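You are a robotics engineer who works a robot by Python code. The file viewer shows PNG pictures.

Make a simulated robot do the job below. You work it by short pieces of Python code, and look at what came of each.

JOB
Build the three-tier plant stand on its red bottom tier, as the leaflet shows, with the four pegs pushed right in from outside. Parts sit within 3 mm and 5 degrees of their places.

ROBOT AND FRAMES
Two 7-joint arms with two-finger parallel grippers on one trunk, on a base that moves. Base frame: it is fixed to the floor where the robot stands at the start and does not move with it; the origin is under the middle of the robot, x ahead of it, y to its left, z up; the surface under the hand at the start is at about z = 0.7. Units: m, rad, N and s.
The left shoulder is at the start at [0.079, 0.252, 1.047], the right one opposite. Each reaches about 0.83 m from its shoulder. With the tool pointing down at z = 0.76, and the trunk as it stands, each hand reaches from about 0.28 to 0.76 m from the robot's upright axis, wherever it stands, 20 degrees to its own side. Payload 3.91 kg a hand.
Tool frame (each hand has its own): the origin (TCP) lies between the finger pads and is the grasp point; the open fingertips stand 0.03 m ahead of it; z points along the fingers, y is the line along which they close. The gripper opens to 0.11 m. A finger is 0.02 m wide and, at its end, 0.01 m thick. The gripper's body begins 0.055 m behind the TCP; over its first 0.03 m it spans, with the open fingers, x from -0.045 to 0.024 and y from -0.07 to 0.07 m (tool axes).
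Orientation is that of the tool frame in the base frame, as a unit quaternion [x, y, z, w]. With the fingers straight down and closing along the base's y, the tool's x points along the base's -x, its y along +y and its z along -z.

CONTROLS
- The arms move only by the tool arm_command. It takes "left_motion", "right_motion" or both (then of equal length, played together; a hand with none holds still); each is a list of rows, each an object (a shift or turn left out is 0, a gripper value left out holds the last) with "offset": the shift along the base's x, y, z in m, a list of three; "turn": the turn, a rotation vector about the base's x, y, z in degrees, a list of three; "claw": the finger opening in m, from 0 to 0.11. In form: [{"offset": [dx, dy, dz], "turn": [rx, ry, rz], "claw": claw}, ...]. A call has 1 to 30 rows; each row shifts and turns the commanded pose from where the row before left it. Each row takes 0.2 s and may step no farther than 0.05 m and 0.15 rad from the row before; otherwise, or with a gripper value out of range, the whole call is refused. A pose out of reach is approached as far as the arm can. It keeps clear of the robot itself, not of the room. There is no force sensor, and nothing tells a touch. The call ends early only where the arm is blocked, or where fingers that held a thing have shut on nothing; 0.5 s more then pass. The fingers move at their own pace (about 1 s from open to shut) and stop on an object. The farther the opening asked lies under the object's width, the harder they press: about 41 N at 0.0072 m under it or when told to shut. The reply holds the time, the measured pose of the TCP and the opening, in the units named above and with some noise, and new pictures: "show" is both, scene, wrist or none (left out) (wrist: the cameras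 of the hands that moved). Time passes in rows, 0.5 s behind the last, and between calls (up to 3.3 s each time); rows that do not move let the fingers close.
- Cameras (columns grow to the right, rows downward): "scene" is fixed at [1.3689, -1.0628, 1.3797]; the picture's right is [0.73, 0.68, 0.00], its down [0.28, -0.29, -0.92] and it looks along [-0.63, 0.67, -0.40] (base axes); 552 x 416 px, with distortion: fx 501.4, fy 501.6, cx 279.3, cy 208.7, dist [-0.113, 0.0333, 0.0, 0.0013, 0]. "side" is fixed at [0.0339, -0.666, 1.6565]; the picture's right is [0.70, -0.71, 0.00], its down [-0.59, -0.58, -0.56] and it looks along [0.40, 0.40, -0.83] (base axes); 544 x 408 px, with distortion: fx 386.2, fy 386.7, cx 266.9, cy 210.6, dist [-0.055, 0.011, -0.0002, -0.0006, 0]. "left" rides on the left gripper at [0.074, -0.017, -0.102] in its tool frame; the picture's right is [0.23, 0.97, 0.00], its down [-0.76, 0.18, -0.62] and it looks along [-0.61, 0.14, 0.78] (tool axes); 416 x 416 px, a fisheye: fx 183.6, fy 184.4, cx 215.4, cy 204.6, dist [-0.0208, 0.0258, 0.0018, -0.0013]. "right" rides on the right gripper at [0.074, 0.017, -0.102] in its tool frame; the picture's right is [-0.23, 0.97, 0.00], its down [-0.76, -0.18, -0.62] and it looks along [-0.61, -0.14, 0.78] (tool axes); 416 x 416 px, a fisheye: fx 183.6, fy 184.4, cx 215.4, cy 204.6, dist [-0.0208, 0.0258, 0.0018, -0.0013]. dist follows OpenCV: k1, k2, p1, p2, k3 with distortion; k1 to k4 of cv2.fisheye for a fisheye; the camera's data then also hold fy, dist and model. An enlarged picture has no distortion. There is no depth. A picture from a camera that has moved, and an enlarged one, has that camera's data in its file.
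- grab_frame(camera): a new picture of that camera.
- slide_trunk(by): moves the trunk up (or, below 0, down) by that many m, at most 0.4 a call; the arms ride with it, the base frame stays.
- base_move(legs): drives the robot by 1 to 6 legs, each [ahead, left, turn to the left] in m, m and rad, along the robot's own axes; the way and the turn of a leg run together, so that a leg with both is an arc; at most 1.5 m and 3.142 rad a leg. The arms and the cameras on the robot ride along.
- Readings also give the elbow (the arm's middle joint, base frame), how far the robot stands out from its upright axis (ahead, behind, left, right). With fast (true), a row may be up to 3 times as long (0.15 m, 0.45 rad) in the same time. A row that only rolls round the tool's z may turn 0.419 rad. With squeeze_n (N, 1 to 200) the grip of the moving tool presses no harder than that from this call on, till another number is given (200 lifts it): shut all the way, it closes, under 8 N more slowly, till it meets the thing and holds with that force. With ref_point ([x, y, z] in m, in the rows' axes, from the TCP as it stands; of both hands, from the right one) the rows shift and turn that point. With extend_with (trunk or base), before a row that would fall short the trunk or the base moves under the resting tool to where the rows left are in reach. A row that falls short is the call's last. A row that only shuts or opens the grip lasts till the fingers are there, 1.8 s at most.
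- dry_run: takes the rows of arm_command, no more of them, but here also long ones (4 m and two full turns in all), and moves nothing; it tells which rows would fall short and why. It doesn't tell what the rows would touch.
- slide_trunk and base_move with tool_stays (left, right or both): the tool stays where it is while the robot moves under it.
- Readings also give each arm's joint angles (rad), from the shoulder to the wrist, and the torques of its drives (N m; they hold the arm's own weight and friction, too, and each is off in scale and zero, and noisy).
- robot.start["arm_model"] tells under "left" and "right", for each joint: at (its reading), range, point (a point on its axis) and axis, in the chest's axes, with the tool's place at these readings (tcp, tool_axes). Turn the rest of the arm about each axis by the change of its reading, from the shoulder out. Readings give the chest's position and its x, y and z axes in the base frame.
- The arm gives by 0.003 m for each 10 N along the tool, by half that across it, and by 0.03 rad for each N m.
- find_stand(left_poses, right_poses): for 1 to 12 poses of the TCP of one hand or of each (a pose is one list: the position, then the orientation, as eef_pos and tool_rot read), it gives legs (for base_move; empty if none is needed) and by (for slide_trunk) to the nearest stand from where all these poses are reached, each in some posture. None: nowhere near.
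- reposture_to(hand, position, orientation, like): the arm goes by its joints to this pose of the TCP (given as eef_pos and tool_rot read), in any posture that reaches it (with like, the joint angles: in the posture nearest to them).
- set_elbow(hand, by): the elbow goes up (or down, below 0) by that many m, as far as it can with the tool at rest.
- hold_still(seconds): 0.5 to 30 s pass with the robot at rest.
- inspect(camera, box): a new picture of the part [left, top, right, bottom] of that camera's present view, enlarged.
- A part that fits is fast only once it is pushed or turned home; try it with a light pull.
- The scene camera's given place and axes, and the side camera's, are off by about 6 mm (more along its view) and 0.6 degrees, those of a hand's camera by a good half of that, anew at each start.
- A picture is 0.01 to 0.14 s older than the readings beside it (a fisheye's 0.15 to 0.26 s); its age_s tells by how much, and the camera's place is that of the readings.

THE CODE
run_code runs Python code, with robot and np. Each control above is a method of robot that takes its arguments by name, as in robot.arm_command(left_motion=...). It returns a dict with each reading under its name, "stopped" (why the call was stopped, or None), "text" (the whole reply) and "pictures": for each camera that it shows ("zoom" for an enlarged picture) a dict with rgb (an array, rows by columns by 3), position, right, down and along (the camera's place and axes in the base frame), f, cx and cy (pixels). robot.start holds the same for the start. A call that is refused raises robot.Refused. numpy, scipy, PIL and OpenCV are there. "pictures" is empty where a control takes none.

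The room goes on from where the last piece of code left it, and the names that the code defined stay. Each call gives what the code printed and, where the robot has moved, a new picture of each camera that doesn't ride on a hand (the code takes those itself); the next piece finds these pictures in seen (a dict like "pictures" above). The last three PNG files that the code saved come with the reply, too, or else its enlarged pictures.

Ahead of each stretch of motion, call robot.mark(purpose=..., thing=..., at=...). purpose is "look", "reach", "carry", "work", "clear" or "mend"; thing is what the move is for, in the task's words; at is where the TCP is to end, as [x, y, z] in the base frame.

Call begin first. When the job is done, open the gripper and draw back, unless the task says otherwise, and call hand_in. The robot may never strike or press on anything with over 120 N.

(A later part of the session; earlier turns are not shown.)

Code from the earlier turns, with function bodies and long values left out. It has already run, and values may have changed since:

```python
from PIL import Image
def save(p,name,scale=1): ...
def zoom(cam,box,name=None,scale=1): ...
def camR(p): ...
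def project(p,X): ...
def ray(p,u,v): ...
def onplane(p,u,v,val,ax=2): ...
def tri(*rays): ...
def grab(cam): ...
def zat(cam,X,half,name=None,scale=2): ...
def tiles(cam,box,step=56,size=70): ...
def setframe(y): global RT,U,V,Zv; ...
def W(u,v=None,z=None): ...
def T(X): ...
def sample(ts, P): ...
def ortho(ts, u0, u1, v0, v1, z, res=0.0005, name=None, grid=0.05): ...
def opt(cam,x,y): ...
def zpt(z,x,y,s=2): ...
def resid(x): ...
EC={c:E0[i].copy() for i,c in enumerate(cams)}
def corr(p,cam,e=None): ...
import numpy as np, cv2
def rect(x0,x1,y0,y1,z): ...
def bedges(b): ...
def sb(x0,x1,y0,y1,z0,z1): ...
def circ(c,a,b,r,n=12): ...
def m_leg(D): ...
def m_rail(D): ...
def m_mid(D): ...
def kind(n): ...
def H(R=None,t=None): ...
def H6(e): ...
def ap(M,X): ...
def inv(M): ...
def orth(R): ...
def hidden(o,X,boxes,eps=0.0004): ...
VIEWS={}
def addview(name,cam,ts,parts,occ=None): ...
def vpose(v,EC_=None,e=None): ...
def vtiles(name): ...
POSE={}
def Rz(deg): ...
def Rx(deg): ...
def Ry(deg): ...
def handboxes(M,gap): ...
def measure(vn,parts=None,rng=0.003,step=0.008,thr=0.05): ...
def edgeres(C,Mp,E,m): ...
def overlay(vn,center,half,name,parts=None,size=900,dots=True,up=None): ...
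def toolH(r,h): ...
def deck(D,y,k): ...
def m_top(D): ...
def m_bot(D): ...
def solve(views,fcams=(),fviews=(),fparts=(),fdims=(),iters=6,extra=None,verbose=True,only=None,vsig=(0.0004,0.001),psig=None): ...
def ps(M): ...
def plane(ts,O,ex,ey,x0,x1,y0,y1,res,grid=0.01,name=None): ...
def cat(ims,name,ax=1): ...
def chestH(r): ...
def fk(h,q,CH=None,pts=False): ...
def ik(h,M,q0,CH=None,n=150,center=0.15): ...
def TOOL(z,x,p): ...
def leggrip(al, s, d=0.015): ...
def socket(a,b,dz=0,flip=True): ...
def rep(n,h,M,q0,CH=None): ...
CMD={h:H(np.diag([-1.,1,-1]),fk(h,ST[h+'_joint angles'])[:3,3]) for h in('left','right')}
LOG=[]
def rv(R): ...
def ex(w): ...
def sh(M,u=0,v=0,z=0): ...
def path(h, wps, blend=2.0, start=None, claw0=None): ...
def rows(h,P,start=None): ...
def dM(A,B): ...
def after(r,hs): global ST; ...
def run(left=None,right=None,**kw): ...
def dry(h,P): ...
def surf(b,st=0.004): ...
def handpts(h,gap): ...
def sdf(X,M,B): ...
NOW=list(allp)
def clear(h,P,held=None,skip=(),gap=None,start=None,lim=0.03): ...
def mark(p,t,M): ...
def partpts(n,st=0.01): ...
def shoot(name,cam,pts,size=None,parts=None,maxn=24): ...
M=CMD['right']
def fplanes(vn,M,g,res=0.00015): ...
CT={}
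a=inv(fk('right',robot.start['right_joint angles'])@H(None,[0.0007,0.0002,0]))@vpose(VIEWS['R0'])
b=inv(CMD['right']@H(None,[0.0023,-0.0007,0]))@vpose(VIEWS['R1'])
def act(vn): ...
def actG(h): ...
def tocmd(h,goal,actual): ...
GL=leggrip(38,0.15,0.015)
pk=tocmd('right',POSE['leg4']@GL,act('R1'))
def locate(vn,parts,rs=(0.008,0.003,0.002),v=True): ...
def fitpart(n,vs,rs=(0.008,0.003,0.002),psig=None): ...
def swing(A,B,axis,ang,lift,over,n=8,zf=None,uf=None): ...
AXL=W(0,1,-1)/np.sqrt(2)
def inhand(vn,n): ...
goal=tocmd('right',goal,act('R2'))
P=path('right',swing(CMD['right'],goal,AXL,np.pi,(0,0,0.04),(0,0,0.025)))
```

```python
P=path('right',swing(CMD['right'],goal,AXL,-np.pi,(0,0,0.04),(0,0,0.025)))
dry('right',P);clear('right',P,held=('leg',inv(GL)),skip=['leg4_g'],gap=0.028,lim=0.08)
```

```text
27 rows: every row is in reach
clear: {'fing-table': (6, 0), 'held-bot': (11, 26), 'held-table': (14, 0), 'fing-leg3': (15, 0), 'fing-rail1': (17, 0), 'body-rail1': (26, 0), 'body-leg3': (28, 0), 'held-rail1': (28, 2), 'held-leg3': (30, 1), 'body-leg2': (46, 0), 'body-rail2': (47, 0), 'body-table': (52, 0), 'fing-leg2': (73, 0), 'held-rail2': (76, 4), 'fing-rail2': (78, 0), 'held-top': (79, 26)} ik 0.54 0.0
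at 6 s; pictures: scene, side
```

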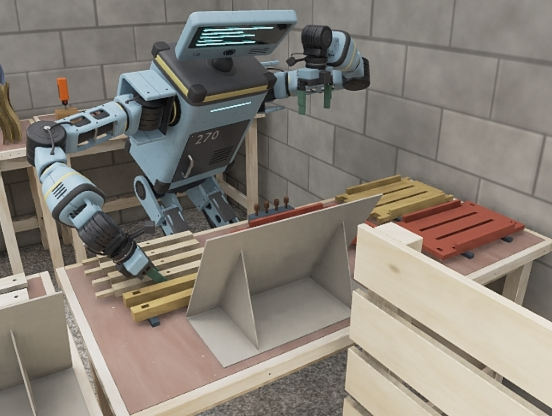

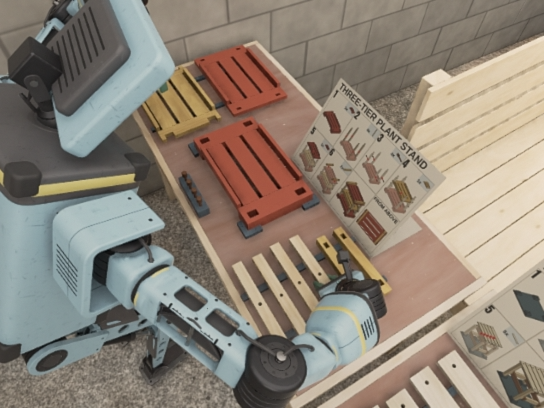

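```python
mark('carry','first leg',goal);r=run(right=P)
def rename(a,b,M):
    POSE[b]=M.copy();NOW[NOW.index(a)]=b
rename('leg4_g','leg4_h',actG('right')@inv(GL))
print('G-cmd',dM(actG('right'),CMD['right']))
sk=socket(1,1)[:3,3]
print(shoot('R3','right',['leg4_h','bot','top','mid'],size=90),shoot('S3','side',['leg4_h']),shoot('C3','scene',['leg4_h']),shoot('L3','left',[sk,sk+[0,0,0.05]],size=56))
locate('R3',['bot','top','mid']);VIEWS['L3']['e']=VIEWS['L0']['e'].copy()
fitpart('leg4_h',['R3','S3','C3','L3'])
print('to socket',dM(POSE['leg4_h'],socket(1,1)));print('grip',dM(act('R3'),POSE['leg4_h']@GL))
def ov(vs,c,half,name,size=450,**k):
    ims=[]
    for v in vs:overlay(v,c,half,'/tmp/_o.png',size=size,**k);ims.append(np.array(Image.open('/tmp/_o.png')))
    cat(ims,name)
ov(['R3','S3','L3'],sk+[0,0,0.01],0.04,'a.png');save(grab('right'),'b.png',2)
```

```text
t 11.7 stopped None chest [0.0617, -0.0006, 1.0577]
right at [0.6406 0.2323 0.9196] read-cmd dp[3.3 0.6 2. ] mm dr[-0.04  0.19  0.  ] deg gap 0.0274 
  q [1.997, 0.201, -1.3, 1.056, 1.803, -0.916, -0.618] tq [30.36, -1.16, 11.11, 1.34, 0.47, 0.64, 0.04]
G-cmd dp[ 3.3 -0.6  1.8] mm dr[0.11 0.12 0.06] deg
12 2 3 1
R3 [ 3.7  2.3  0.9  0.4 -1.9  0.3] +- [0.1 0.1 0.1 0.3 0.3 0.3]
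{'R3': (404, 430, 0.37)}
leg4_h T[0.6377 0.2438 0.7599] rot[ -0.25  -0.3  179.66] +- [0.1 0.1 0.1 0.8 0.7 7.4]
{'R3': (11, 13, 0.4), 'S3': (50, 50, 0.43), 'C3': (54, 58, 0.77), 'L3': (8, 11, 0.72)}
to socket dp[ 0.4 -0.6 12.6] mm dr[ 0.25  0.3  -0.3 ] deg
grip dp[-0.8  1.   3.1] mm dr[-0.31 -0.01  0.02] deg
at 12 s; pictures: scene, side, _o.png, a.png, b.png
```

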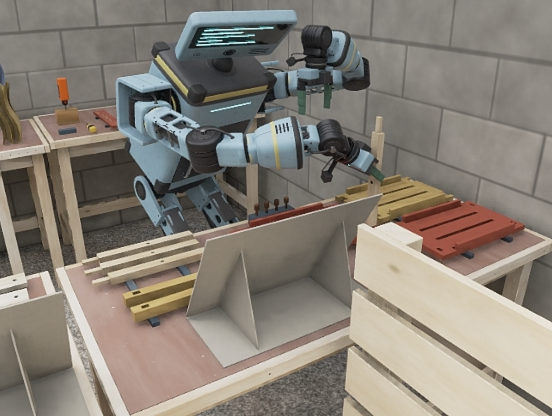

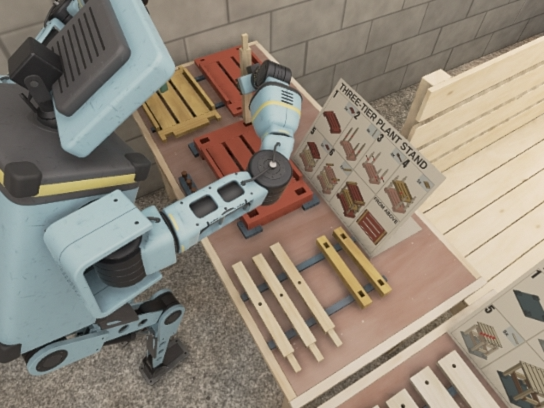

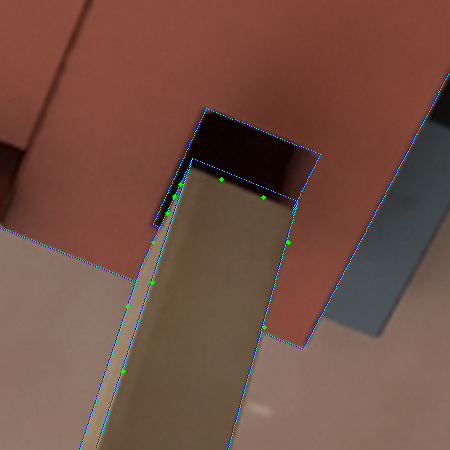

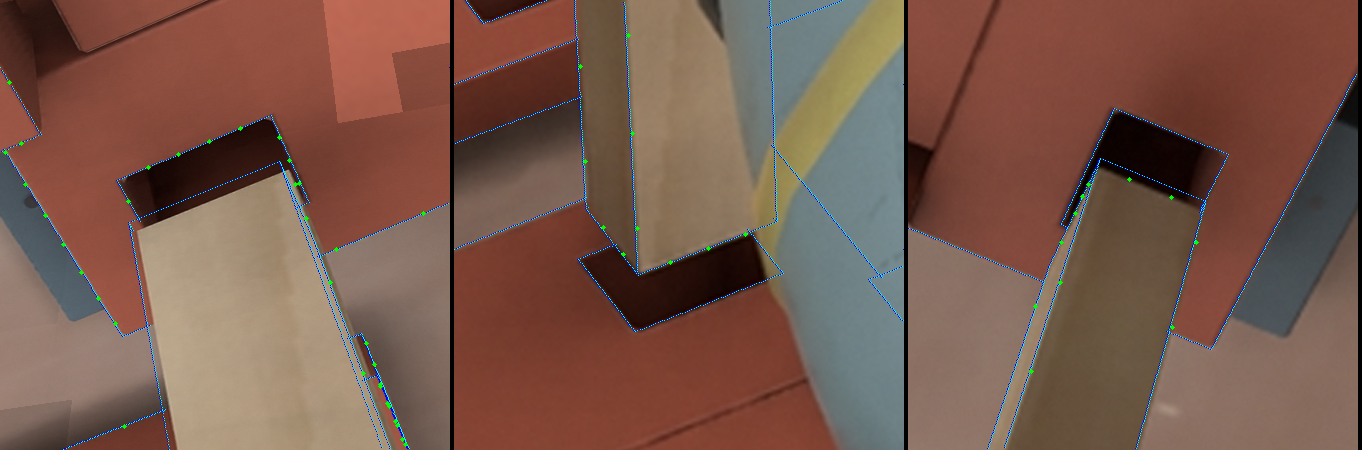

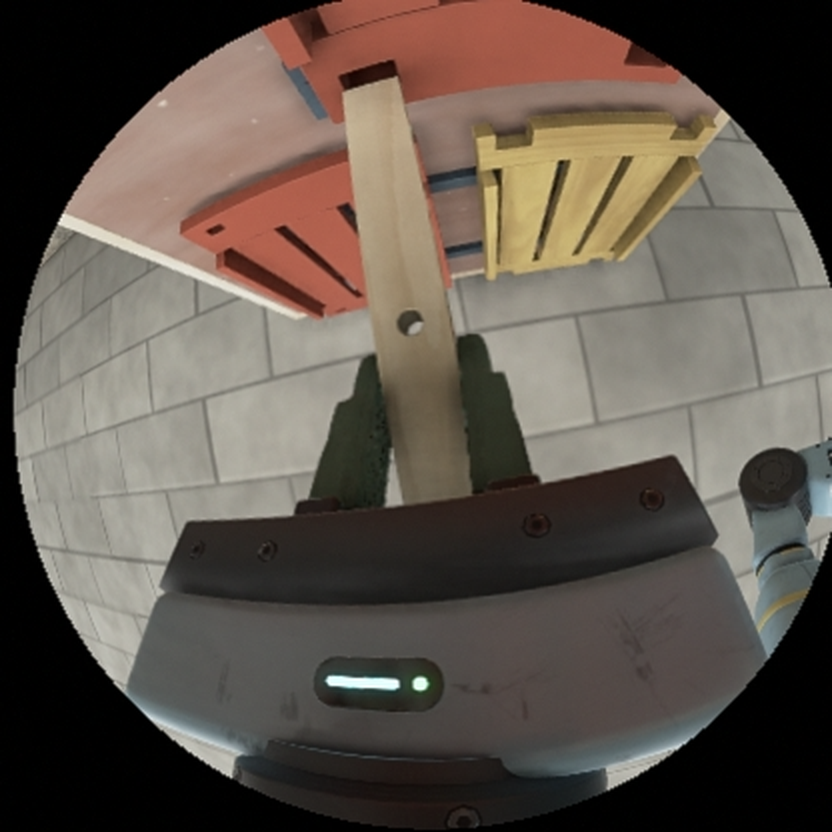

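```python
def regrab():
    for h in('left','right'):
        p=grab(h);G=H(orth(camR(p)),p['position']);
        LOG[-1]['G'][h]=G
def ov(vs,c,half,name,size=450,**k):
    ims=[]
    for v in vs:overlay(v,c,half,'/tmp/_o.bmp',size=size,**k);ims.append(np.array(Image.open('/tmp/_o.bmp')))
    cat(ims,name)
regrab();print('G-cmd',dM(actG('right'),CMD['right']))
print(shoot('R3','right',['leg4_h','bot','top','mid'],size=90),shoot('S3','side',['leg4_h']),shoot('C3','scene',['leg4_h']),shoot('L3','left',[sk,sk+[0,0,0.05]],size=56))
locate('R3',['bot','top','mid']);VIEWS['L3']['e']=VIEWS['L0']['e'].copy()
fitpart('leg4_h',['R3','S3','C3','L3'])
print('to socket',dM(POSE['leg4_h'],socket(1,1)));print('grip',dM(act('R3'),POSE['leg4_h']@GL));print('act-cmd',dM(act('R3'),CMD['right']))
ov(['R3','S3','L3'],sk+[0,0,0.01],0.04,'a.png')
```

```text
G-cmd dp[ 3.3 -0.6  1.8] mm dr[0.11 0.12 0.06] deg
12 2 3 1
R3 [ 3.7  2.3  0.9  0.6 -1.8  0.4] +- [0.1 0.1 0.1 0.3 0.3 0.3]
{'R3': (412, 432, 0.36)}
leg4_h T[0.6377 0.2438 0.76  ] rot[ -0.25  -0.31 179.75] +- [0.1 0.2 0.1 0.8 0.7 7.3]
{'R3': (9, 11, 0.41), 'S3': (50, 50, 0.37), 'C3': (54, 58, 0.7), 'L3': (8, 11, 1.0)}
to socket dp[ 0.4 -0.6 12.7] mm dr[ 0.25  0.31 -0.2 ] deg
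grip dp[-0.9  1.1  3.1] mm dr[-0.31 -0.01 -0.07] deg
act-cmd dp[0.4 0.7 4.6] mm dr[ 0.06  0.15 -0.04] deg
at 12 s; pictures: a.png
```

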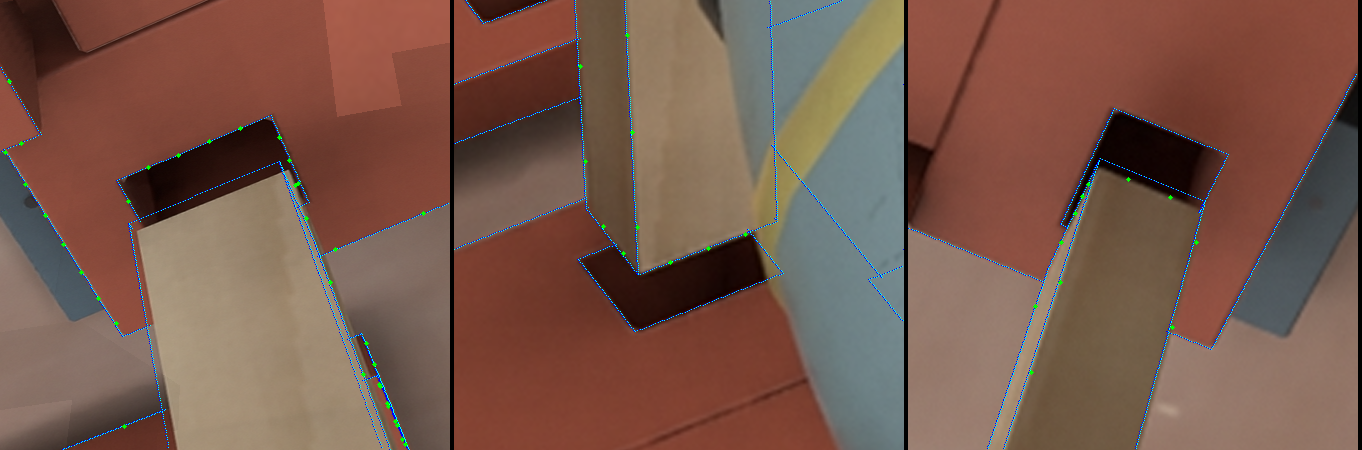

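```python
POSE['leg4_h']=act('R3')@inv(GL)
print('to socket',dM(POSE['leg4_h'],socket(1,1)))
fitpart('leg4_h',['R3'],rs=(0.01,0.005,0.003))
print('to socket',dM(POSE['leg4_h'],socket(1,1)));print('grip',dM(act('R3'),POSE['leg4_h']@GL))
ov(['R3','S3','L3'],sk+[0,0,0.01],0.04,'a.png')
ov(['S3','C3'],sk+[0,0,0.17],0.18,'b.png',size=700,dots=False)
```

```text
to socket dp[-0.4 -0.4 15.7] mm dr[-0.06  0.3  -0.28] deg
leg4_h T[0.6373 0.2446 0.7618] rot[  0.24  -0.32 177.34] +- [ 0.2  0.4  0.4  7.4  3.9 10.1]
{'R3': (35, 36, 0.27)}
to socket dp[-0.1  0.2 14.6] mm dr[-0.23  0.32 -2.62] deg
grip dp[ 0.1 -1.1  1.1] mm dr[ 0.18 -0.02  2.34] deg
at 12 s; pictures: a.png, b.png
```

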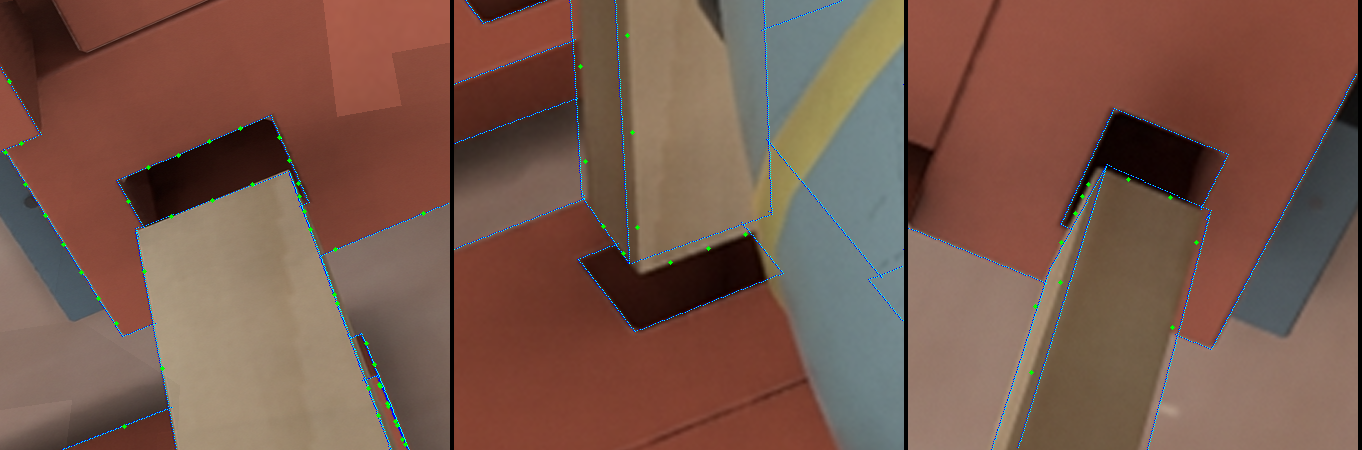

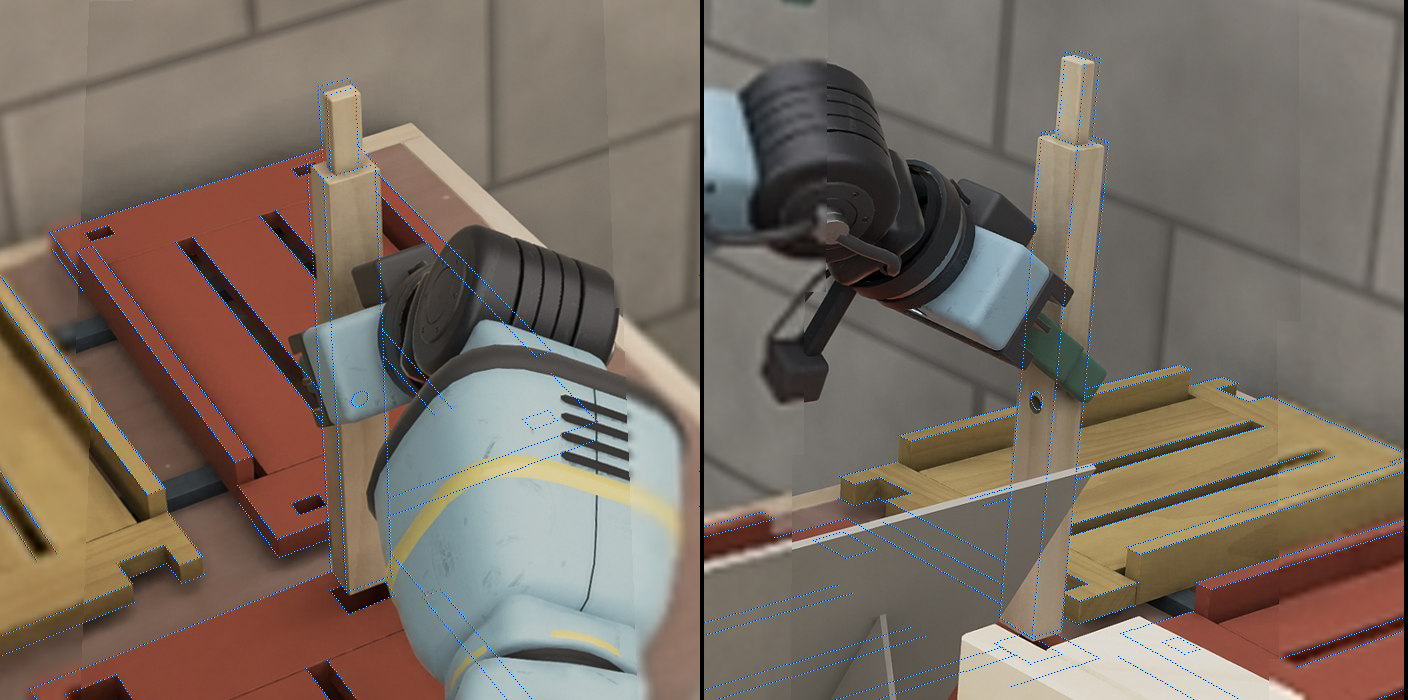

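```python
def rest(s=0.5,hs=('right',)):
    r=robot.hold_still(seconds=s);after(r,hs)
print([(v,VIEWS[v]['tiles'][0]['age_s']) for v in('R3','S3','C3','L3')])
rest();print('G-cmd',dM(actG('right'),CMD['right']))
print(shoot('R3','right',['leg4_h','bot','top','mid'],size=90),shoot('S3','side',['leg4_h']),shoot('C3','scene',['leg4_h']),shoot('L3','left',[sk,sk+[0,0,0.05]],size=56))
locate('R3',['bot','top','mid']);VIEWS['L3']['e']=VIEWS['L0']['e'].copy()
POSE['leg4_h']=act('R3')@inv(GL)
fitpart('leg4_h',['R3','S3','C3','L3'])
print('to socket',dM(POSE['leg4_h'],socket(1,1)));print('grip',dM(act('R3'),POSE['leg4_h']@GL));print('act-cmd',dM(act('R3'),CMD['right']))
ov(['R3','S3','L3'],sk+[0,0,0.01],0.04,'a.png')
```

```text
[('R3', 0.193), ('S3', 0.038), ('C3', 0.039), ('L3', 0.225)]
t 12.2 stopped None chest [0.0616, -0.0005, 1.0577]
right at [0.6406 0.2325 0.9193] read-cmd dp[3.3 0.8 1.7] mm dr[-0.04  0.26 -0.14] deg gap 0.0274 
  q [1.997, 0.199, -1.302, 1.056, 1.803, -0.915, -0.616] tq [30.53, -0.74, 10.78, 1.56, 0.47, 0.61, 0.13]
G-cmd dp[ 3.2 -0.5  1.6] mm dr[0.09 0.13 0.03] deg
13 2 2 1
R3 [ 2.5  0.6  0.7  0.  -3.   0.4] +- [0.1 0.1 0.1 0.3 0.3 0.3]
{'R3': (415, 425, 0.37)}
leg4_h T[0.6377 0.2438 0.7599] rot[ -0.18  -0.31 179.46] +- [0.1 0.1 0.1 0.7 0.6 6.3]
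{'R3': (33, 34, 0.11), 'S3': (51, 51, 0.19), 'C3': (49, 58, 0.67), 'L3': (10, 11, 0.68)}
to socket dp[ 0.4 -0.6 12.7] mm dr[ 0.18  0.31 -0.5 ] deg
grip dp[0.1 0.6 1. ] mm dr[-0.24 -0.    0.12] deg
act-cmd dp[1.4 0.5 2.5] mm dr[ 0.06  0.16 -0.14] deg
at 12 s; pictures: scene, side, a.png
```

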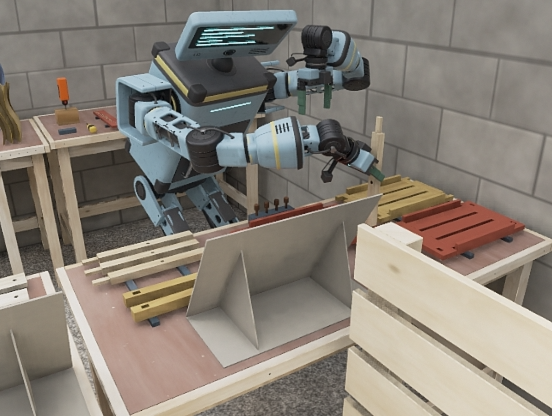

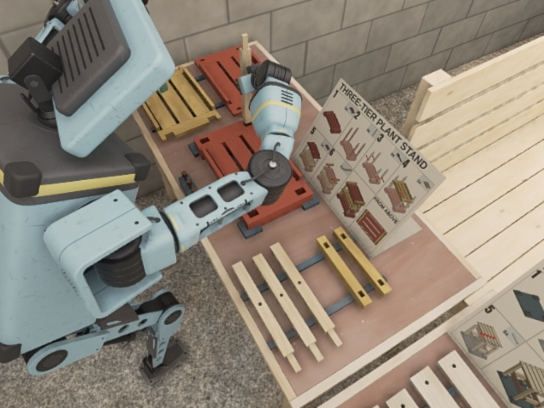

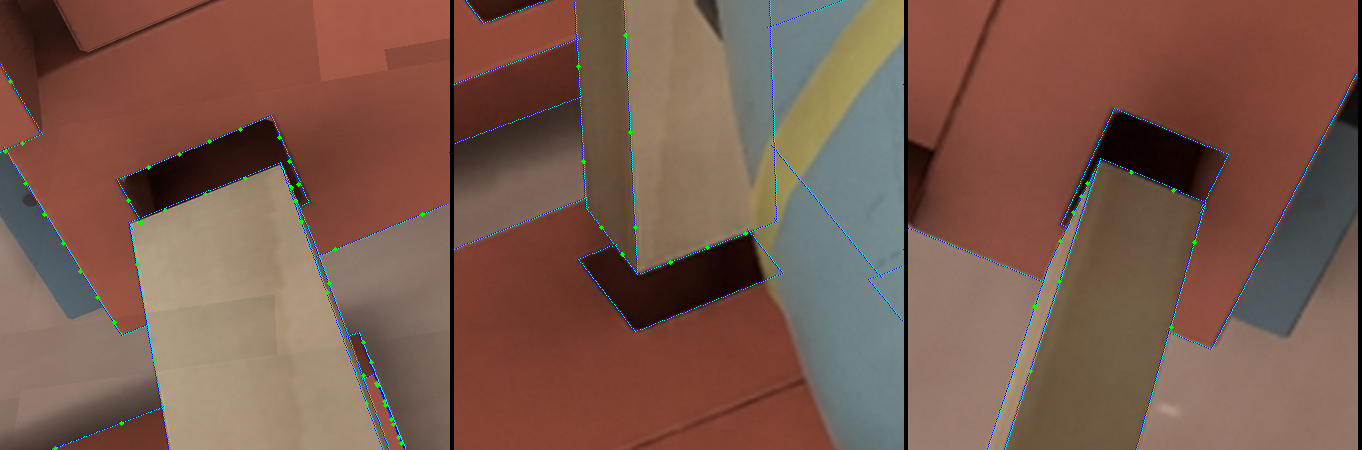

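```python
B=POSE['bot']
cat([plane(vtiles('R0'),ap(B,[-0.08+0.015,-0.165,0]),V,Zv,-0.02,0.02,-0.06,0.01,0.00012,0.005),plane(vtiles('L0'),ap(B,[-0.08+0.015,0.165,0]),V,Zv,-0.02,0.02,-0.06,0.01,0.00012,0.005)],'a.png')
im=np.array(Image.open('a.png')).astype(float);Image.fromarray((255*(im/255)**0.55).astype(np.uint8)).save('a.png')
```

```text
at 12 s; pictures: a.png
```

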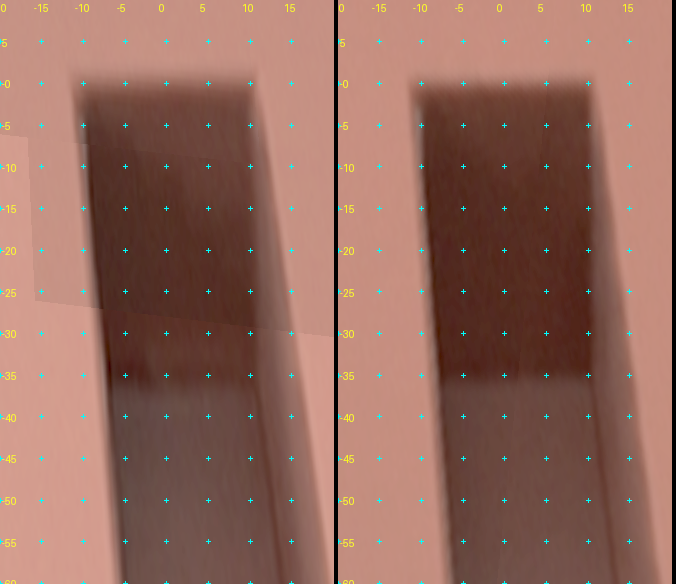

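```python
def still(P,n=2): return P+[P[-1]]*n
def carryto(h,n,goal,vn): return tocmd(h,goal@inv(POSE[n])@act(vn),act(vn))
def legcheck(n,a,b,tag,G=None,fix=('bot','top','mid'),pic=True,left=True):
    G=GL if G is None else G;sk=socket(a,b)[:3,3];R,S,C,L=[c+tag for c in'RSCL']
    POSE[n]=actG('right')@inv(G)
    shoot(R,'right',[n,*fix],size=90,maxn=14);shoot(S,'side',[n]);shoot(C,'scene',[n]);vs=[R,S,C]
    if left: shoot(L,'left',[sk,sk+[0,0,0.05]],size=56);VIEWS[L]['e']=VIEWS['L0']['e'].copy();vs.append(L)
    locate(R,list(fix));POSE[n]=act(R)@inv(G);fitpart(n,vs)
    print('to socket',dM(POSE[n],socket(a,b)));print('grip',dM(act(R),POSE[n]@G));print('act-cmd',dM(act(R),CMD['right']))
    if pic: ov([R,S,vs[-1]],sk+[0,0,0.005],0.04,'a.png')
g=carryto('right','leg4_h',socket(1,1,-0.003),'R3')
mark('carry','first leg',g);r=run(right=still(path('right',[(g,0.006)],blend=1)))
rename('leg4_h','leg4_i',POSE['leg4_h']);legcheck('leg4_i',1,1,'4')
```

```text
t 13.5 stopped None chest [0.0616, -0.0005, 1.0577]
right at [0.6385 0.2336 0.9024] read-cmd dp[2.4 0.9 0.4] mm dr[-0.09  0.03 -0.16] deg gap 0.0274 
  q [1.97, 0.194, -1.304, 1.051, 1.789, -0.904, -0.641] tq [31.52, -1.12, 10.65, 1.93, 0.46, 0.55, 0.14]
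R4 [ 3.2  0.2  1.  -1.4 -0.9 -1.8] +- [0.1 0.1 0.1 0.3 0.3 0.3]
{'R4': (401, 424, 0.42)}
leg4_i T[0.6374 0.2444 0.7437] rot[  0.15   0.14 179.84] +- [0.1 0.2 0.1 0.8 0.6 6.5]
{'R4': (29, 30, 0.26), 'S4': (46, 47, 0.36), 'C4': (55, 55, 0.67), 'L4': (7, 8, 0.34)}
to socket dp[ 0.1 -0.  -3.5] mm dr[-0.15 -0.14 -0.12] deg
grip dp[0.2 0.7 0.9] mm dr[-0.18  0.02  0.21] deg
act-cmd dp[1.2 0.9 1.9] mm dr[-0.03  0.04 -0.16] deg
at 14 s; pictures: scene, side, a.png
```

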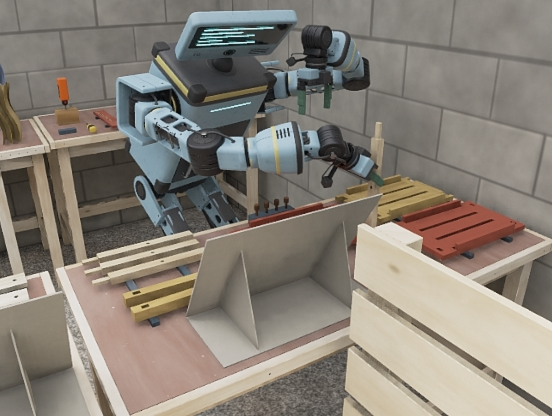

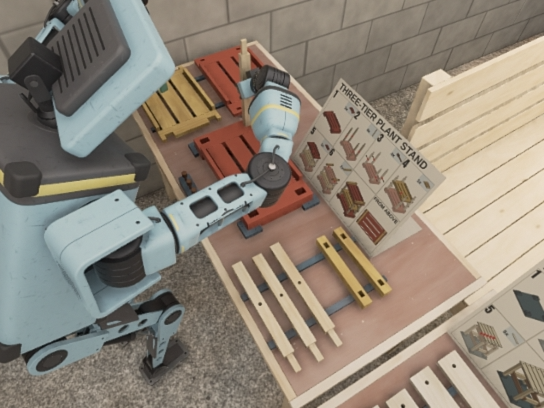

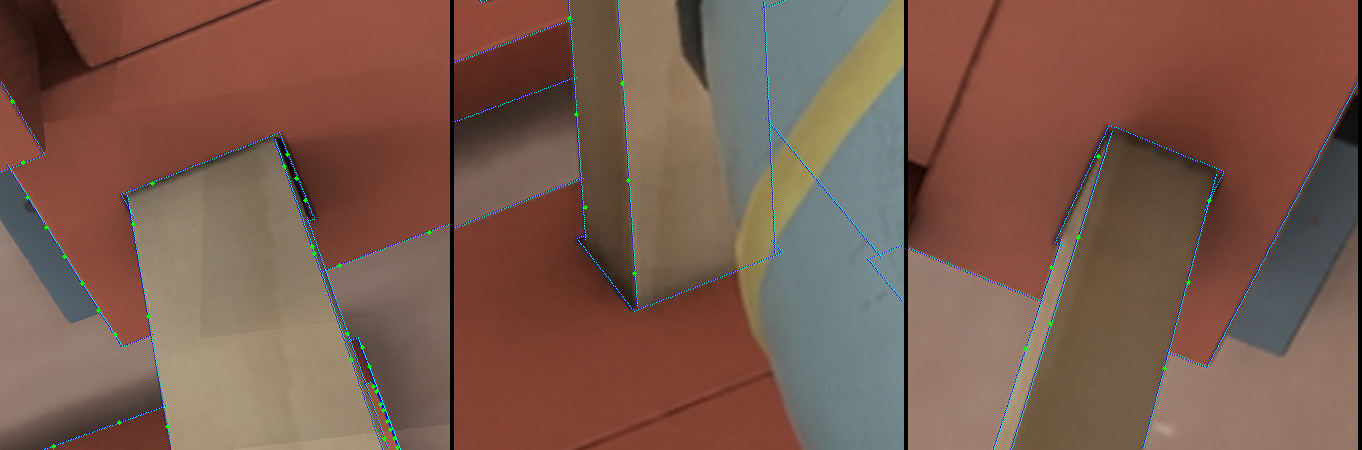

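```python
def force(h,i0,i1=-1):
    a,b=LOG[i0]['r'],LOG[i1]['r'];Tt,Pp,AX=fk(h,b[h+'_joint angles'],chestH(b),True)
    J=np.cross(AX,Tt[:3,3]-Pp);dt=np.array(b[h+'_joint torques'])-np.array(a[h+'_joint torques']);w=1/np.array([1,1,.7,.7,.15,.15,.15])
    return np.round(T(np.linalg.lstsq(J*w[:,None],dt*w,rcond=None)[0]),1)
i0=len(LOG)-1
g=sh(CMD['right'],0,0,-0.0365)
mark('work','first leg',g);r=run(right=still(path('right',[(g,0.008)],blend=1)))
print('force',force('right',i0))
rename('leg4_i','leg4_p',POSE['leg4_i']);legcheck('leg4_p',1,1,'5')
```

```text
t 15.2 stopped None chest [0.0626, 0.0002, 1.0578]
right at [0.6366 0.2328 0.8745] read-cmd dp[0.5 0.  9. ] mm dr[ 0.2  -0.18 -0.19] deg gap 0.0274 
  q [1.927, 0.195, -1.328, 1.045, 1.794, -0.853, -0.679] tq [20.4, -0.86, 4.1, 1.12, 0.03, -0.58, 0.01]
force [ -0.1   6.  -15.6]
R5 [ 2.9  0.8  0.5 -0.2 -0.7  2.6] +- [0.1 0.1 0.1 0.4 0.3 0.3]
{'R5': (392, 421, 0.42)}
leg4_p T[0.637  0.244  0.7142] rot[ -0.09   0.41 179.49] +- [0.2 0.2 0.1 0.9 0.7 7.5]
{'R5': (22, 26, 0.94), 'S5': (44, 46, 0.31), 'C5': (40, 43, 0.79), 'L5': (6, 8, 0.34)}
to socket dp[ -0.4  -0.4 -33. ] mm dr[ 0.08 -0.41 -0.46] deg
grip dp[0.7 0.7 1.2] mm dr[-0.1   0.25  0.54] deg
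act-cmd dp[ 0.4 -0.   9.1] mm dr[ 0.28  0.01 -0.18] deg
at 15 s; pictures: scene, side, a.png
```

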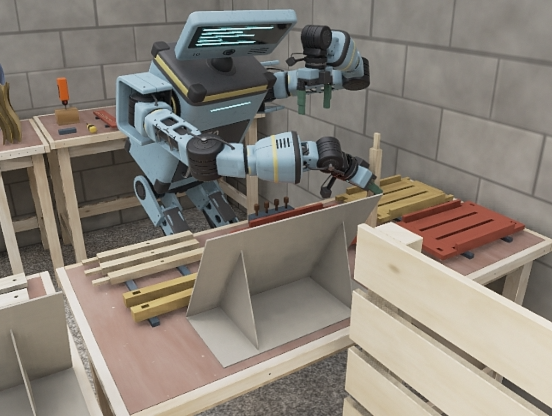

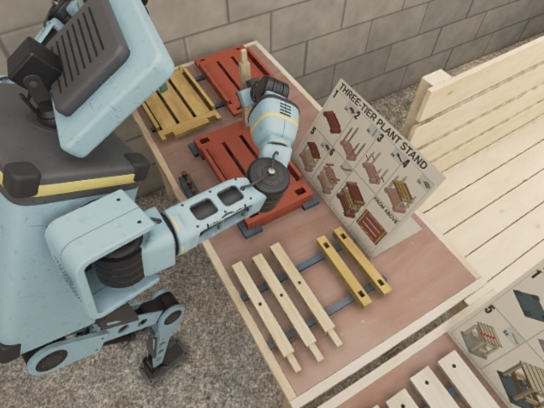

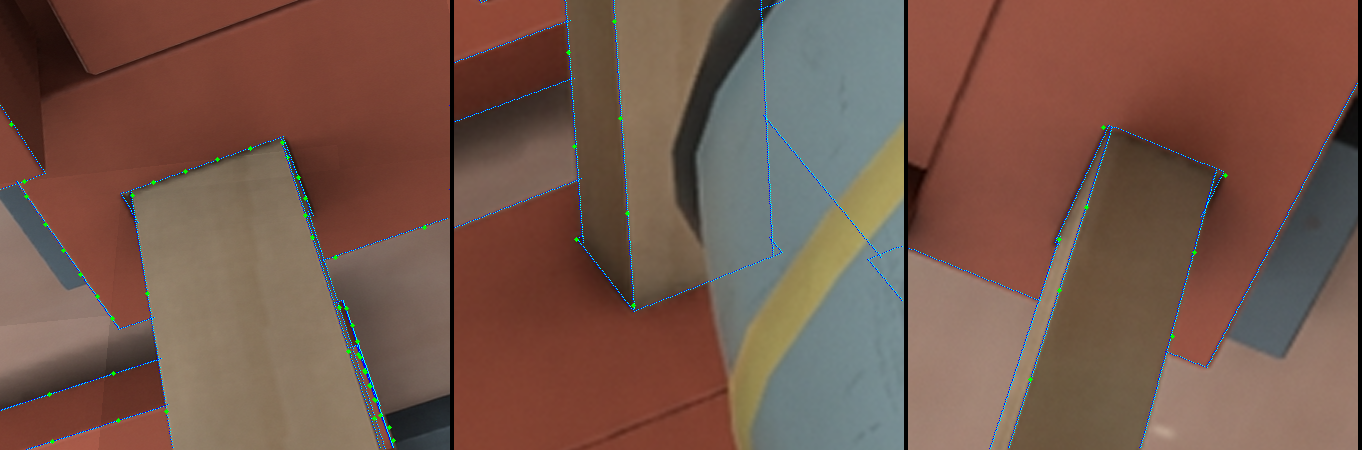

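```python
g=sh(CMD['right'],0.0008,0,-0.007)
mark('work','first leg',g);r=run(right=still(path('right',[(g,0.004)],blend=0)))
print('force',force('right',i0))
rename('leg4_p','leg4_q',POSE['leg4_p']);legcheck('leg4_q',1,1,'6')
```

```text
t 16.1 stopped None chest [0.0602, -0.0003, 1.0575]
right at [0.6367 0.2329 0.8725] read-cmd dp[-0.2  0.2 14. ] mm dr[ 0.73 -0.08 -0.26] deg gap 0.0274 
  q [1.92, 0.194, -1.319, 1.037, 1.799, -0.853, -0.693] tq [12.24, 0.8, -2.18, 0.1, -0.79, -1.43, -0.14]
force [  1.8  10.1 -29.1]
R6 [ 2.5  1.2  0.6 -0.5 -0.4  1.6] +- [0.1 0.1 0.1 0.4 0.3 0.3]
{'R6': (407, 425, 0.36)}
leg4_q T[0.6369 0.2442 0.7141] rot[ -0.09   0.19 179.75] +- [0.2 0.3 0.1 1.2 0.8 8.1]
{'R6': (24, 26, 0.61), 'S6': (45, 46, 0.3), 'C6': (38, 42, 0.74), 'L6': (1, 7, 3.76)}
to socket dp[ -0.4  -0.2 -33.1] mm dr[ 0.09 -0.19 -0.21] deg
grip dp[0.5 0.8 1. ] mm dr[0.31 0.06 0.27] deg
act-cmd dp[-0.1  0.2 15.9] mm dr[ 0.7   0.04 -0.19] deg
at 16 s; pictures: scene, side, a.png
```

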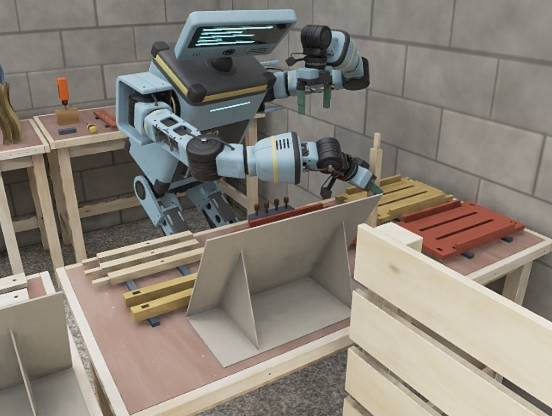

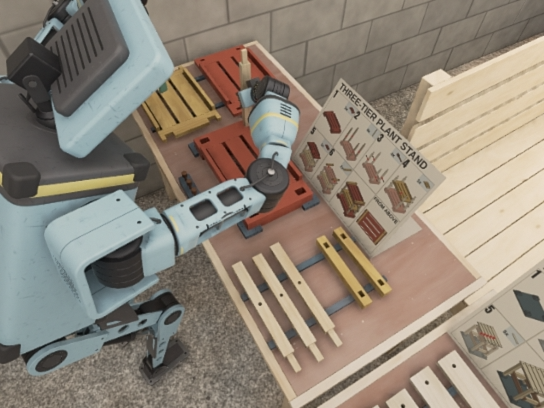

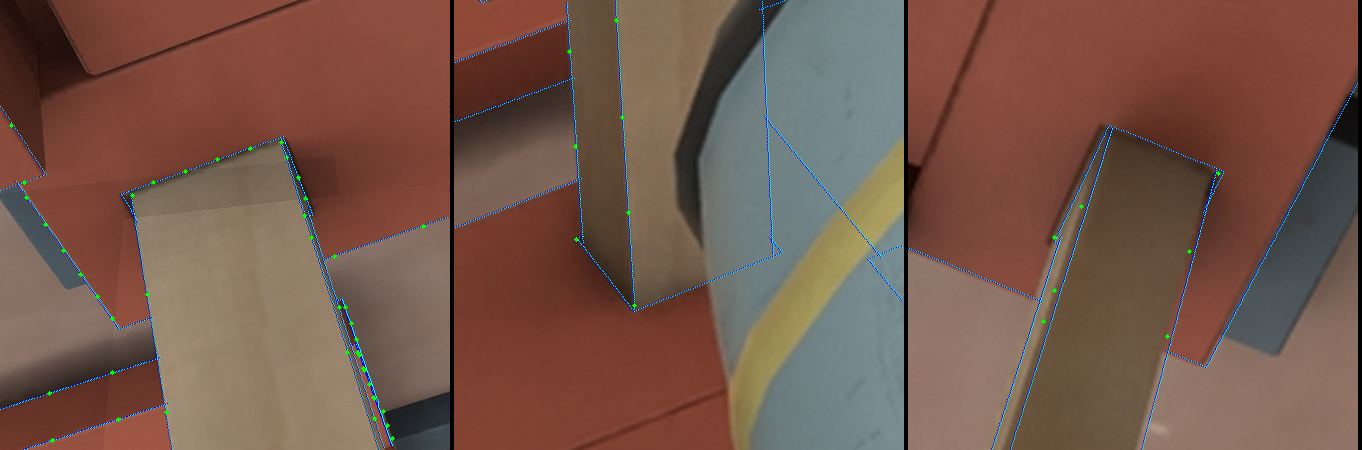

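```python
g=sh(CMD['right'],-0.0005,0,0.014+0.003)
mark('work','first leg',g);r=run(right=still(path('right',[(g,0.008)],blend=0)))
print('force',force('right',i0))
rename('leg4_q','leg4_r',POSE['leg4_q']);legcheck('leg4_r',1,1,'7')
```

```text
t 17.2 stopped None chest [0.0626, -0.0011, 1.0576]
right at [0.6381 0.2339 0.8765] read-cmd dp[1.7 1.2 1. ] mm dr[ 0.17  0.03 -0.26] deg gap 0.0274 
  q [1.929, 0.19, -1.314, 1.033, 1.792, -0.869, -0.682] tq [31.08, -0.65, 10.19, 1.47, 0.37, 0.36, 0.11]
force [-0.  -1.  -0.8]
R7 [ 2.6  1.5  0.8 -2.6  1.6  1. ] +- [0.2 0.1 0.1 0.4 0.3 0.3]
{'R7': (406, 424, 0.38)}
leg4_r T[0.638  0.2446 0.7172] rot[  0.19   0.07 179.92] +- [0.2 0.2 0.1 1.  0.7 7.1]
{'R7': (26, 27, 0.55), 'S7': (45, 46, 0.22), 'C7': (42, 51, 0.97), 'L7': (7, 8, 0.61)}
to socket dp[  0.6   0.2 -30. ] mm dr[-0.19 -0.07 -0.03] deg
grip dp[0.3 0.  0.8] mm dr[0.24 0.06 0.19] deg
act-cmd dp[1.7 0.6 1.8] mm dr[ 0.35  0.15 -0.09] deg
at 17 s; pictures: scene, side, a.png
```

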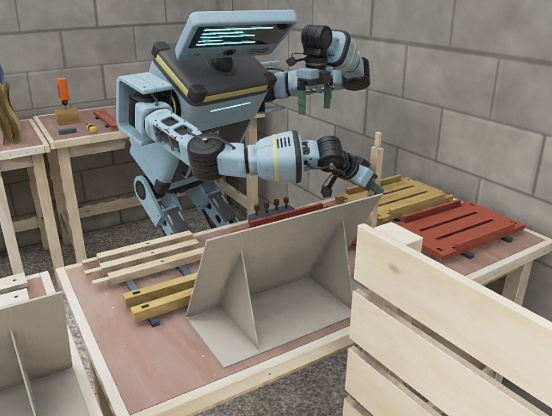

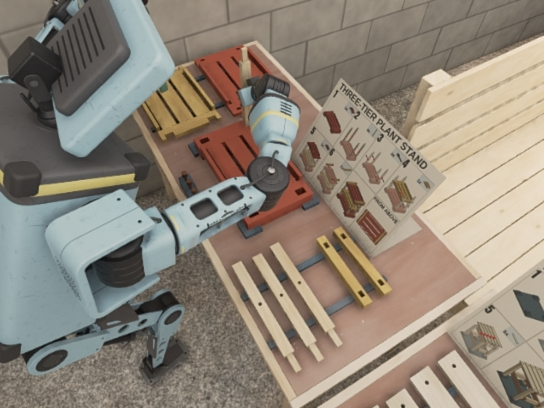

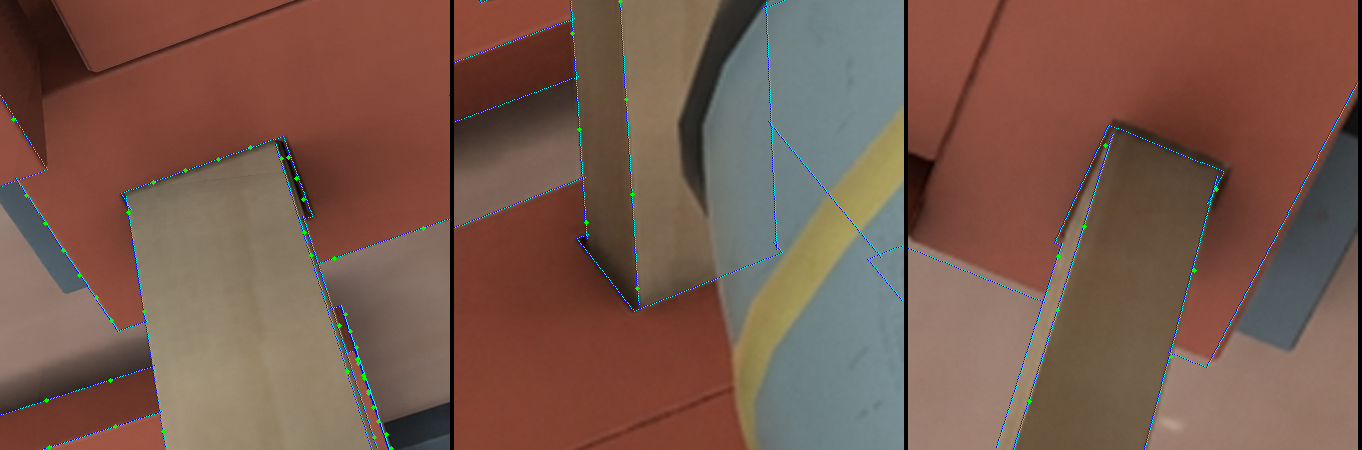

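```python
OFF={}
OFF['FL']=act('R7')[:3,3]-CMD['right'][:3,3]
c=CMD['right'].copy();g1=sh(c,-0.0003,0,-0.003-0.012);g2=sh(c,-0.0003,0,-0.0035)
mark('work','first leg',g2);r=run(right=path('right',[(g1,0.008),(g2,0.008)],blend=0))
g=sh(g2,0,-0.055,0.015)
mark('clear','first leg',g);r=run(right=[(g2,0.046)]+path('right',[(g,0.03)],claw0=0.046,blend=1))
rename('leg4_r','leg4_s',socket(1,1,-0.0331))
shoot('S8','side',['leg4_s']);shoot('C8','scene',['leg4_s']);fitpart('leg4_s',['S8','C8'])
print('to socket',dM(POSE['leg4_s'],socket(1,1)))
ov(['S8','C8'],sk+[0,0,0.15],0.18,'a.png',size=600,dots=False,parts=['leg4_s'])
```

```text
t 18.4 stopped None chest [0.0626, -0.0009, 1.0576]
right at [0.6381 0.233  0.8745] read-cmd dp[2.  0.2 2.5] mm dr[ 0.48 -0.07 -0.16] deg gap 0.0274 
  q [1.916, 0.195, -1.309, 1.044, 1.784, -0.862, -0.682] tq [26.47, 0.22, 7.95, 1.89, 0.14, -0.06, 0.1]
t 19.9 stopped None chest [0.0626, -0.001, 1.0576]
right at [0.6381 0.1776 0.8862] read-cmd dp[ 2.  -0.2 -0.8] mm dr[-0.1   0.1  -0.31] deg gap 0.0464 
  q [1.927, 0.37, -1.318, 1.237, 1.806, -0.88, -0.639] tq [28.75, 0.25, 11.86, 1.59, 0.48, 0.42, 0.07]
leg4_s T[0.6371 0.244  0.7141] rot[  0.01  -0.01 179.83] +- [0.3 0.3 0.1 1.3 1.  8.7]
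{'S8': (48, 49, 0.18), 'C8': (46, 47, 0.65)}
to socket dp[ -0.2  -0.4 -33.2] mm dr[-0.01  0.01 -0.13] deg
at 20 s; pictures: scene, side, a.png
```

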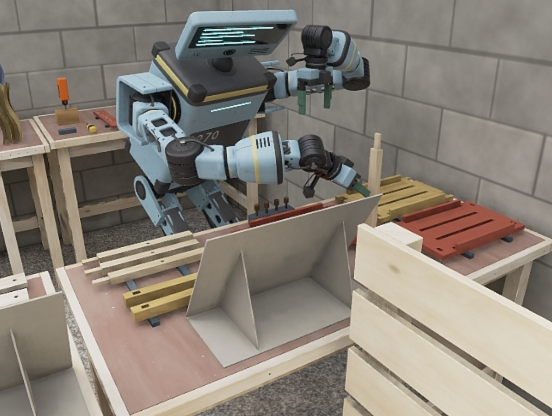

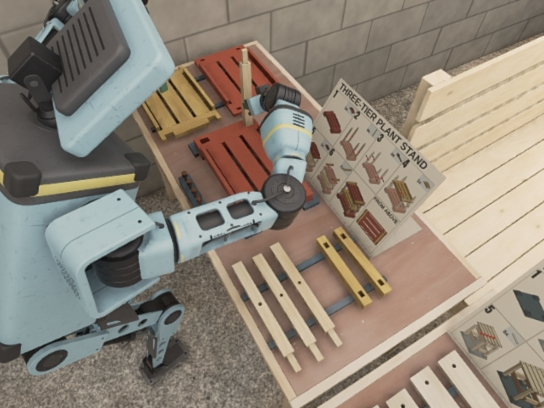

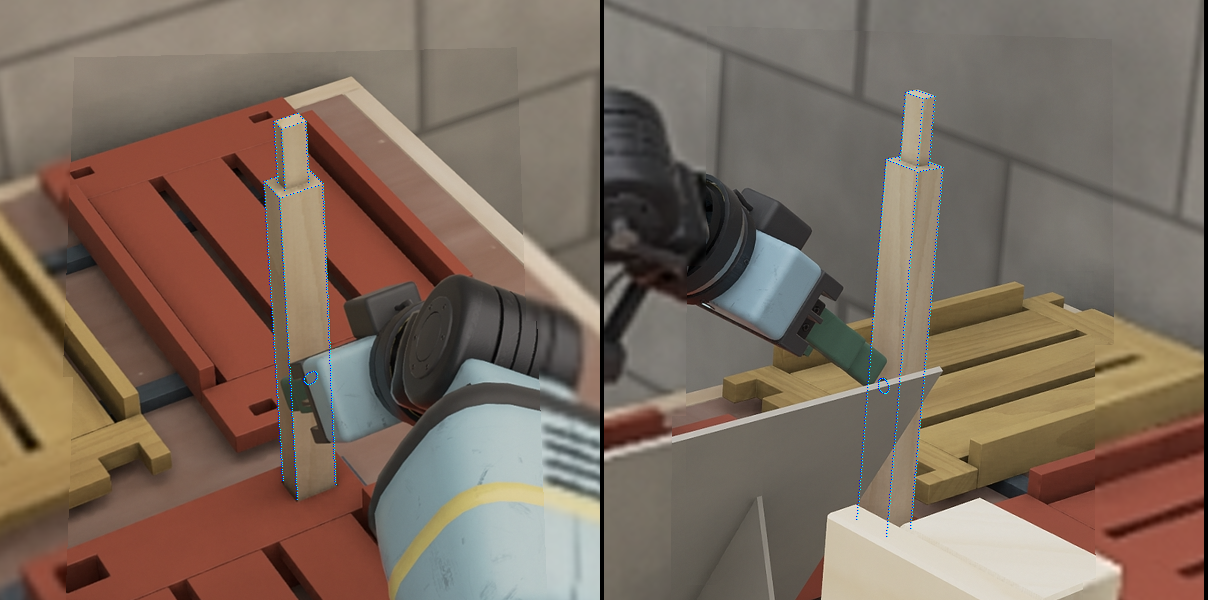

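```python
def cmdlike(vn,goal):
    v=VIEWS[vn];c=LOG[v['log']]['cmd'][v['cam']];a=act(vn)
    return H(c[:3,:3]@a[:3,:3].T@goal[:3,:3],goal[:3,3]+c[:3,3]-a[:3,3])
def dry(h,P):
    r=robot.dry_run(**{h+'_motion':rows(h,P)});print(len(P),'rows:',r['text'][:600]);return r['text'].startswith('every row')
def back(n,like):
    pk=cmdlike(like,POSE[n]@GL)
    w=swing(CMD['right'],pk,AXL,np.pi,(0,0,0),(0,0,0.05),zf=lambda s:0.1*s*(1-s))[1:]
    P=path('right',w);return pk,P
pk,P=back('leg3','R2');ok=dry('right',P);clear('right',P)
```

```text
27 rows: every row is in reach
clear: {'fing-table': (3, 26), 'fing-leg2': (5, 26), 'fing-leg3': (9, 24), 'body-leg3': (16, 26), 'body-leg2': (25, 26)} ik 0.49 0.0
at 20 s; pictures: scene, side
```

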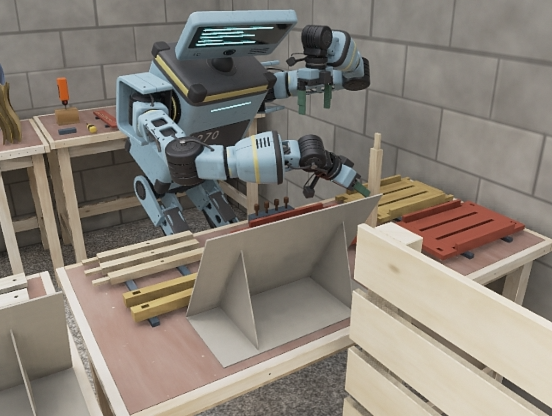

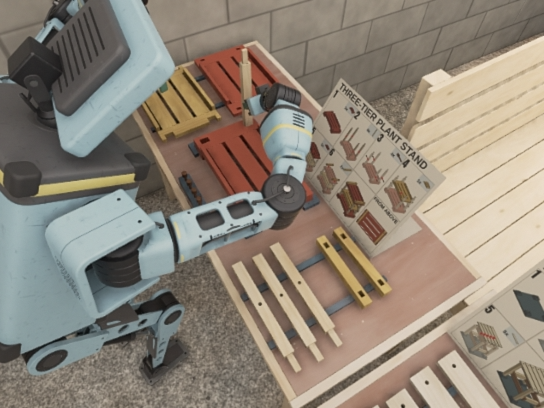

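```python
mark('reach','second leg',pk);r=run(right=still(P,1)+[(pk,0.0)])
def gripcheck(n,tag,fix):
    rename(n,n+'_g',POSE[n]);n=n+'_g';R,C,S=[c+tag for c in'RCS']
    shoot(R,'right',[n]+fix,size=100,maxn=12);shoot(C,'scene',[n]);shoot(S,'side',[n])
    locate(R,fix);fitpart(n,[R,C,S]);print('grip',dM(act(R),POSE[n]@GL));print('act-cmd',dM(act(R),CMD['right']))
gripcheck('leg3','9',['leg2','leg1','rail1','rail2'])
goal=cmdlike('R4',socket(-1,1,0.01)@GL)
P=path('right',swing(CMD['right'],goal,AXL,-np.pi,(0,0,0.04),(0,0,0.025),uf=lambda s:0.12*s*(1-s)))
dry('right',P);clear('right',P,held=('leg',inv(GL)),skip=['leg3_g'],gap=0.028,lim=0.08)
```

```text
t 26.5 stopped None chest [0.0627, -0.0011, 1.0572]
right at [ 0.4839 -0.3543  0.7365] read-cmd dp[1.2 0.9 1.7] mm dr[ 0.01 -0.02 -0.27] deg gap 0.0274 
  q [1.691, 1.66, -1.653, 1.77, 2.295, -0.923, 1.508] tq [7.86, 10.25, 10.04, 0.55, 0.31, -0.07, 0.18]
R9 [ 1.3 -0.5 -0.6 -1.9 -0.9 -0.1] +- [0.2 0.2 0.1 1.3 0.9 0.7]
{'R9': (147, 147, 0.25)}
leg3_g T[ 0.4825 -0.195   0.7238] rot[90.03  0.13 -0.12] +- [0.1 0.1 0.2 2.  6.  1.3]
{'R9': (31, 33, 0.24), 'C9': (58, 67, 0.38), 'S9': (34, 38, 0.19)}
grip dp[-0.2 -0.5  2.3] mm dr[ 0.02  0.15 -0.17] deg
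act-cmd dp[-0.7  0.4  3.1] mm dr[-0.07  0.04 -0.09] deg
27 rows: every row is in reach
clear: {'fing-table': (7, 0), 'held-bot': (8, 26), 'fing-leg2': (14, 0), 'held-table': (15, 0), 'body-otherhand': (26, 24), 'body-leg2': (28, 0), 'held-leg2': (30, 0), 'body-rail1': (45, 0), 'held-p0': (45, 14), 'body-leg1': (46, 0), 'held-p1': (46, 15), 'held-p2': (50, 17), 'held-p3': (52, 18), 'body-table': (52, 0), 'held-holder': (69, 17), 'held-otherhand': (69, 24), 'fing-leg1': (72, 0), 'held-rail1': (74, 4), 'fing-rail1': (76, 0), 'fing-otherhand': (79, 23)} ik 0.31 0.0
at 27 s; pictures: scene, side, 446_zoom.png, 448_zoom.png, 449_zoom.png
```

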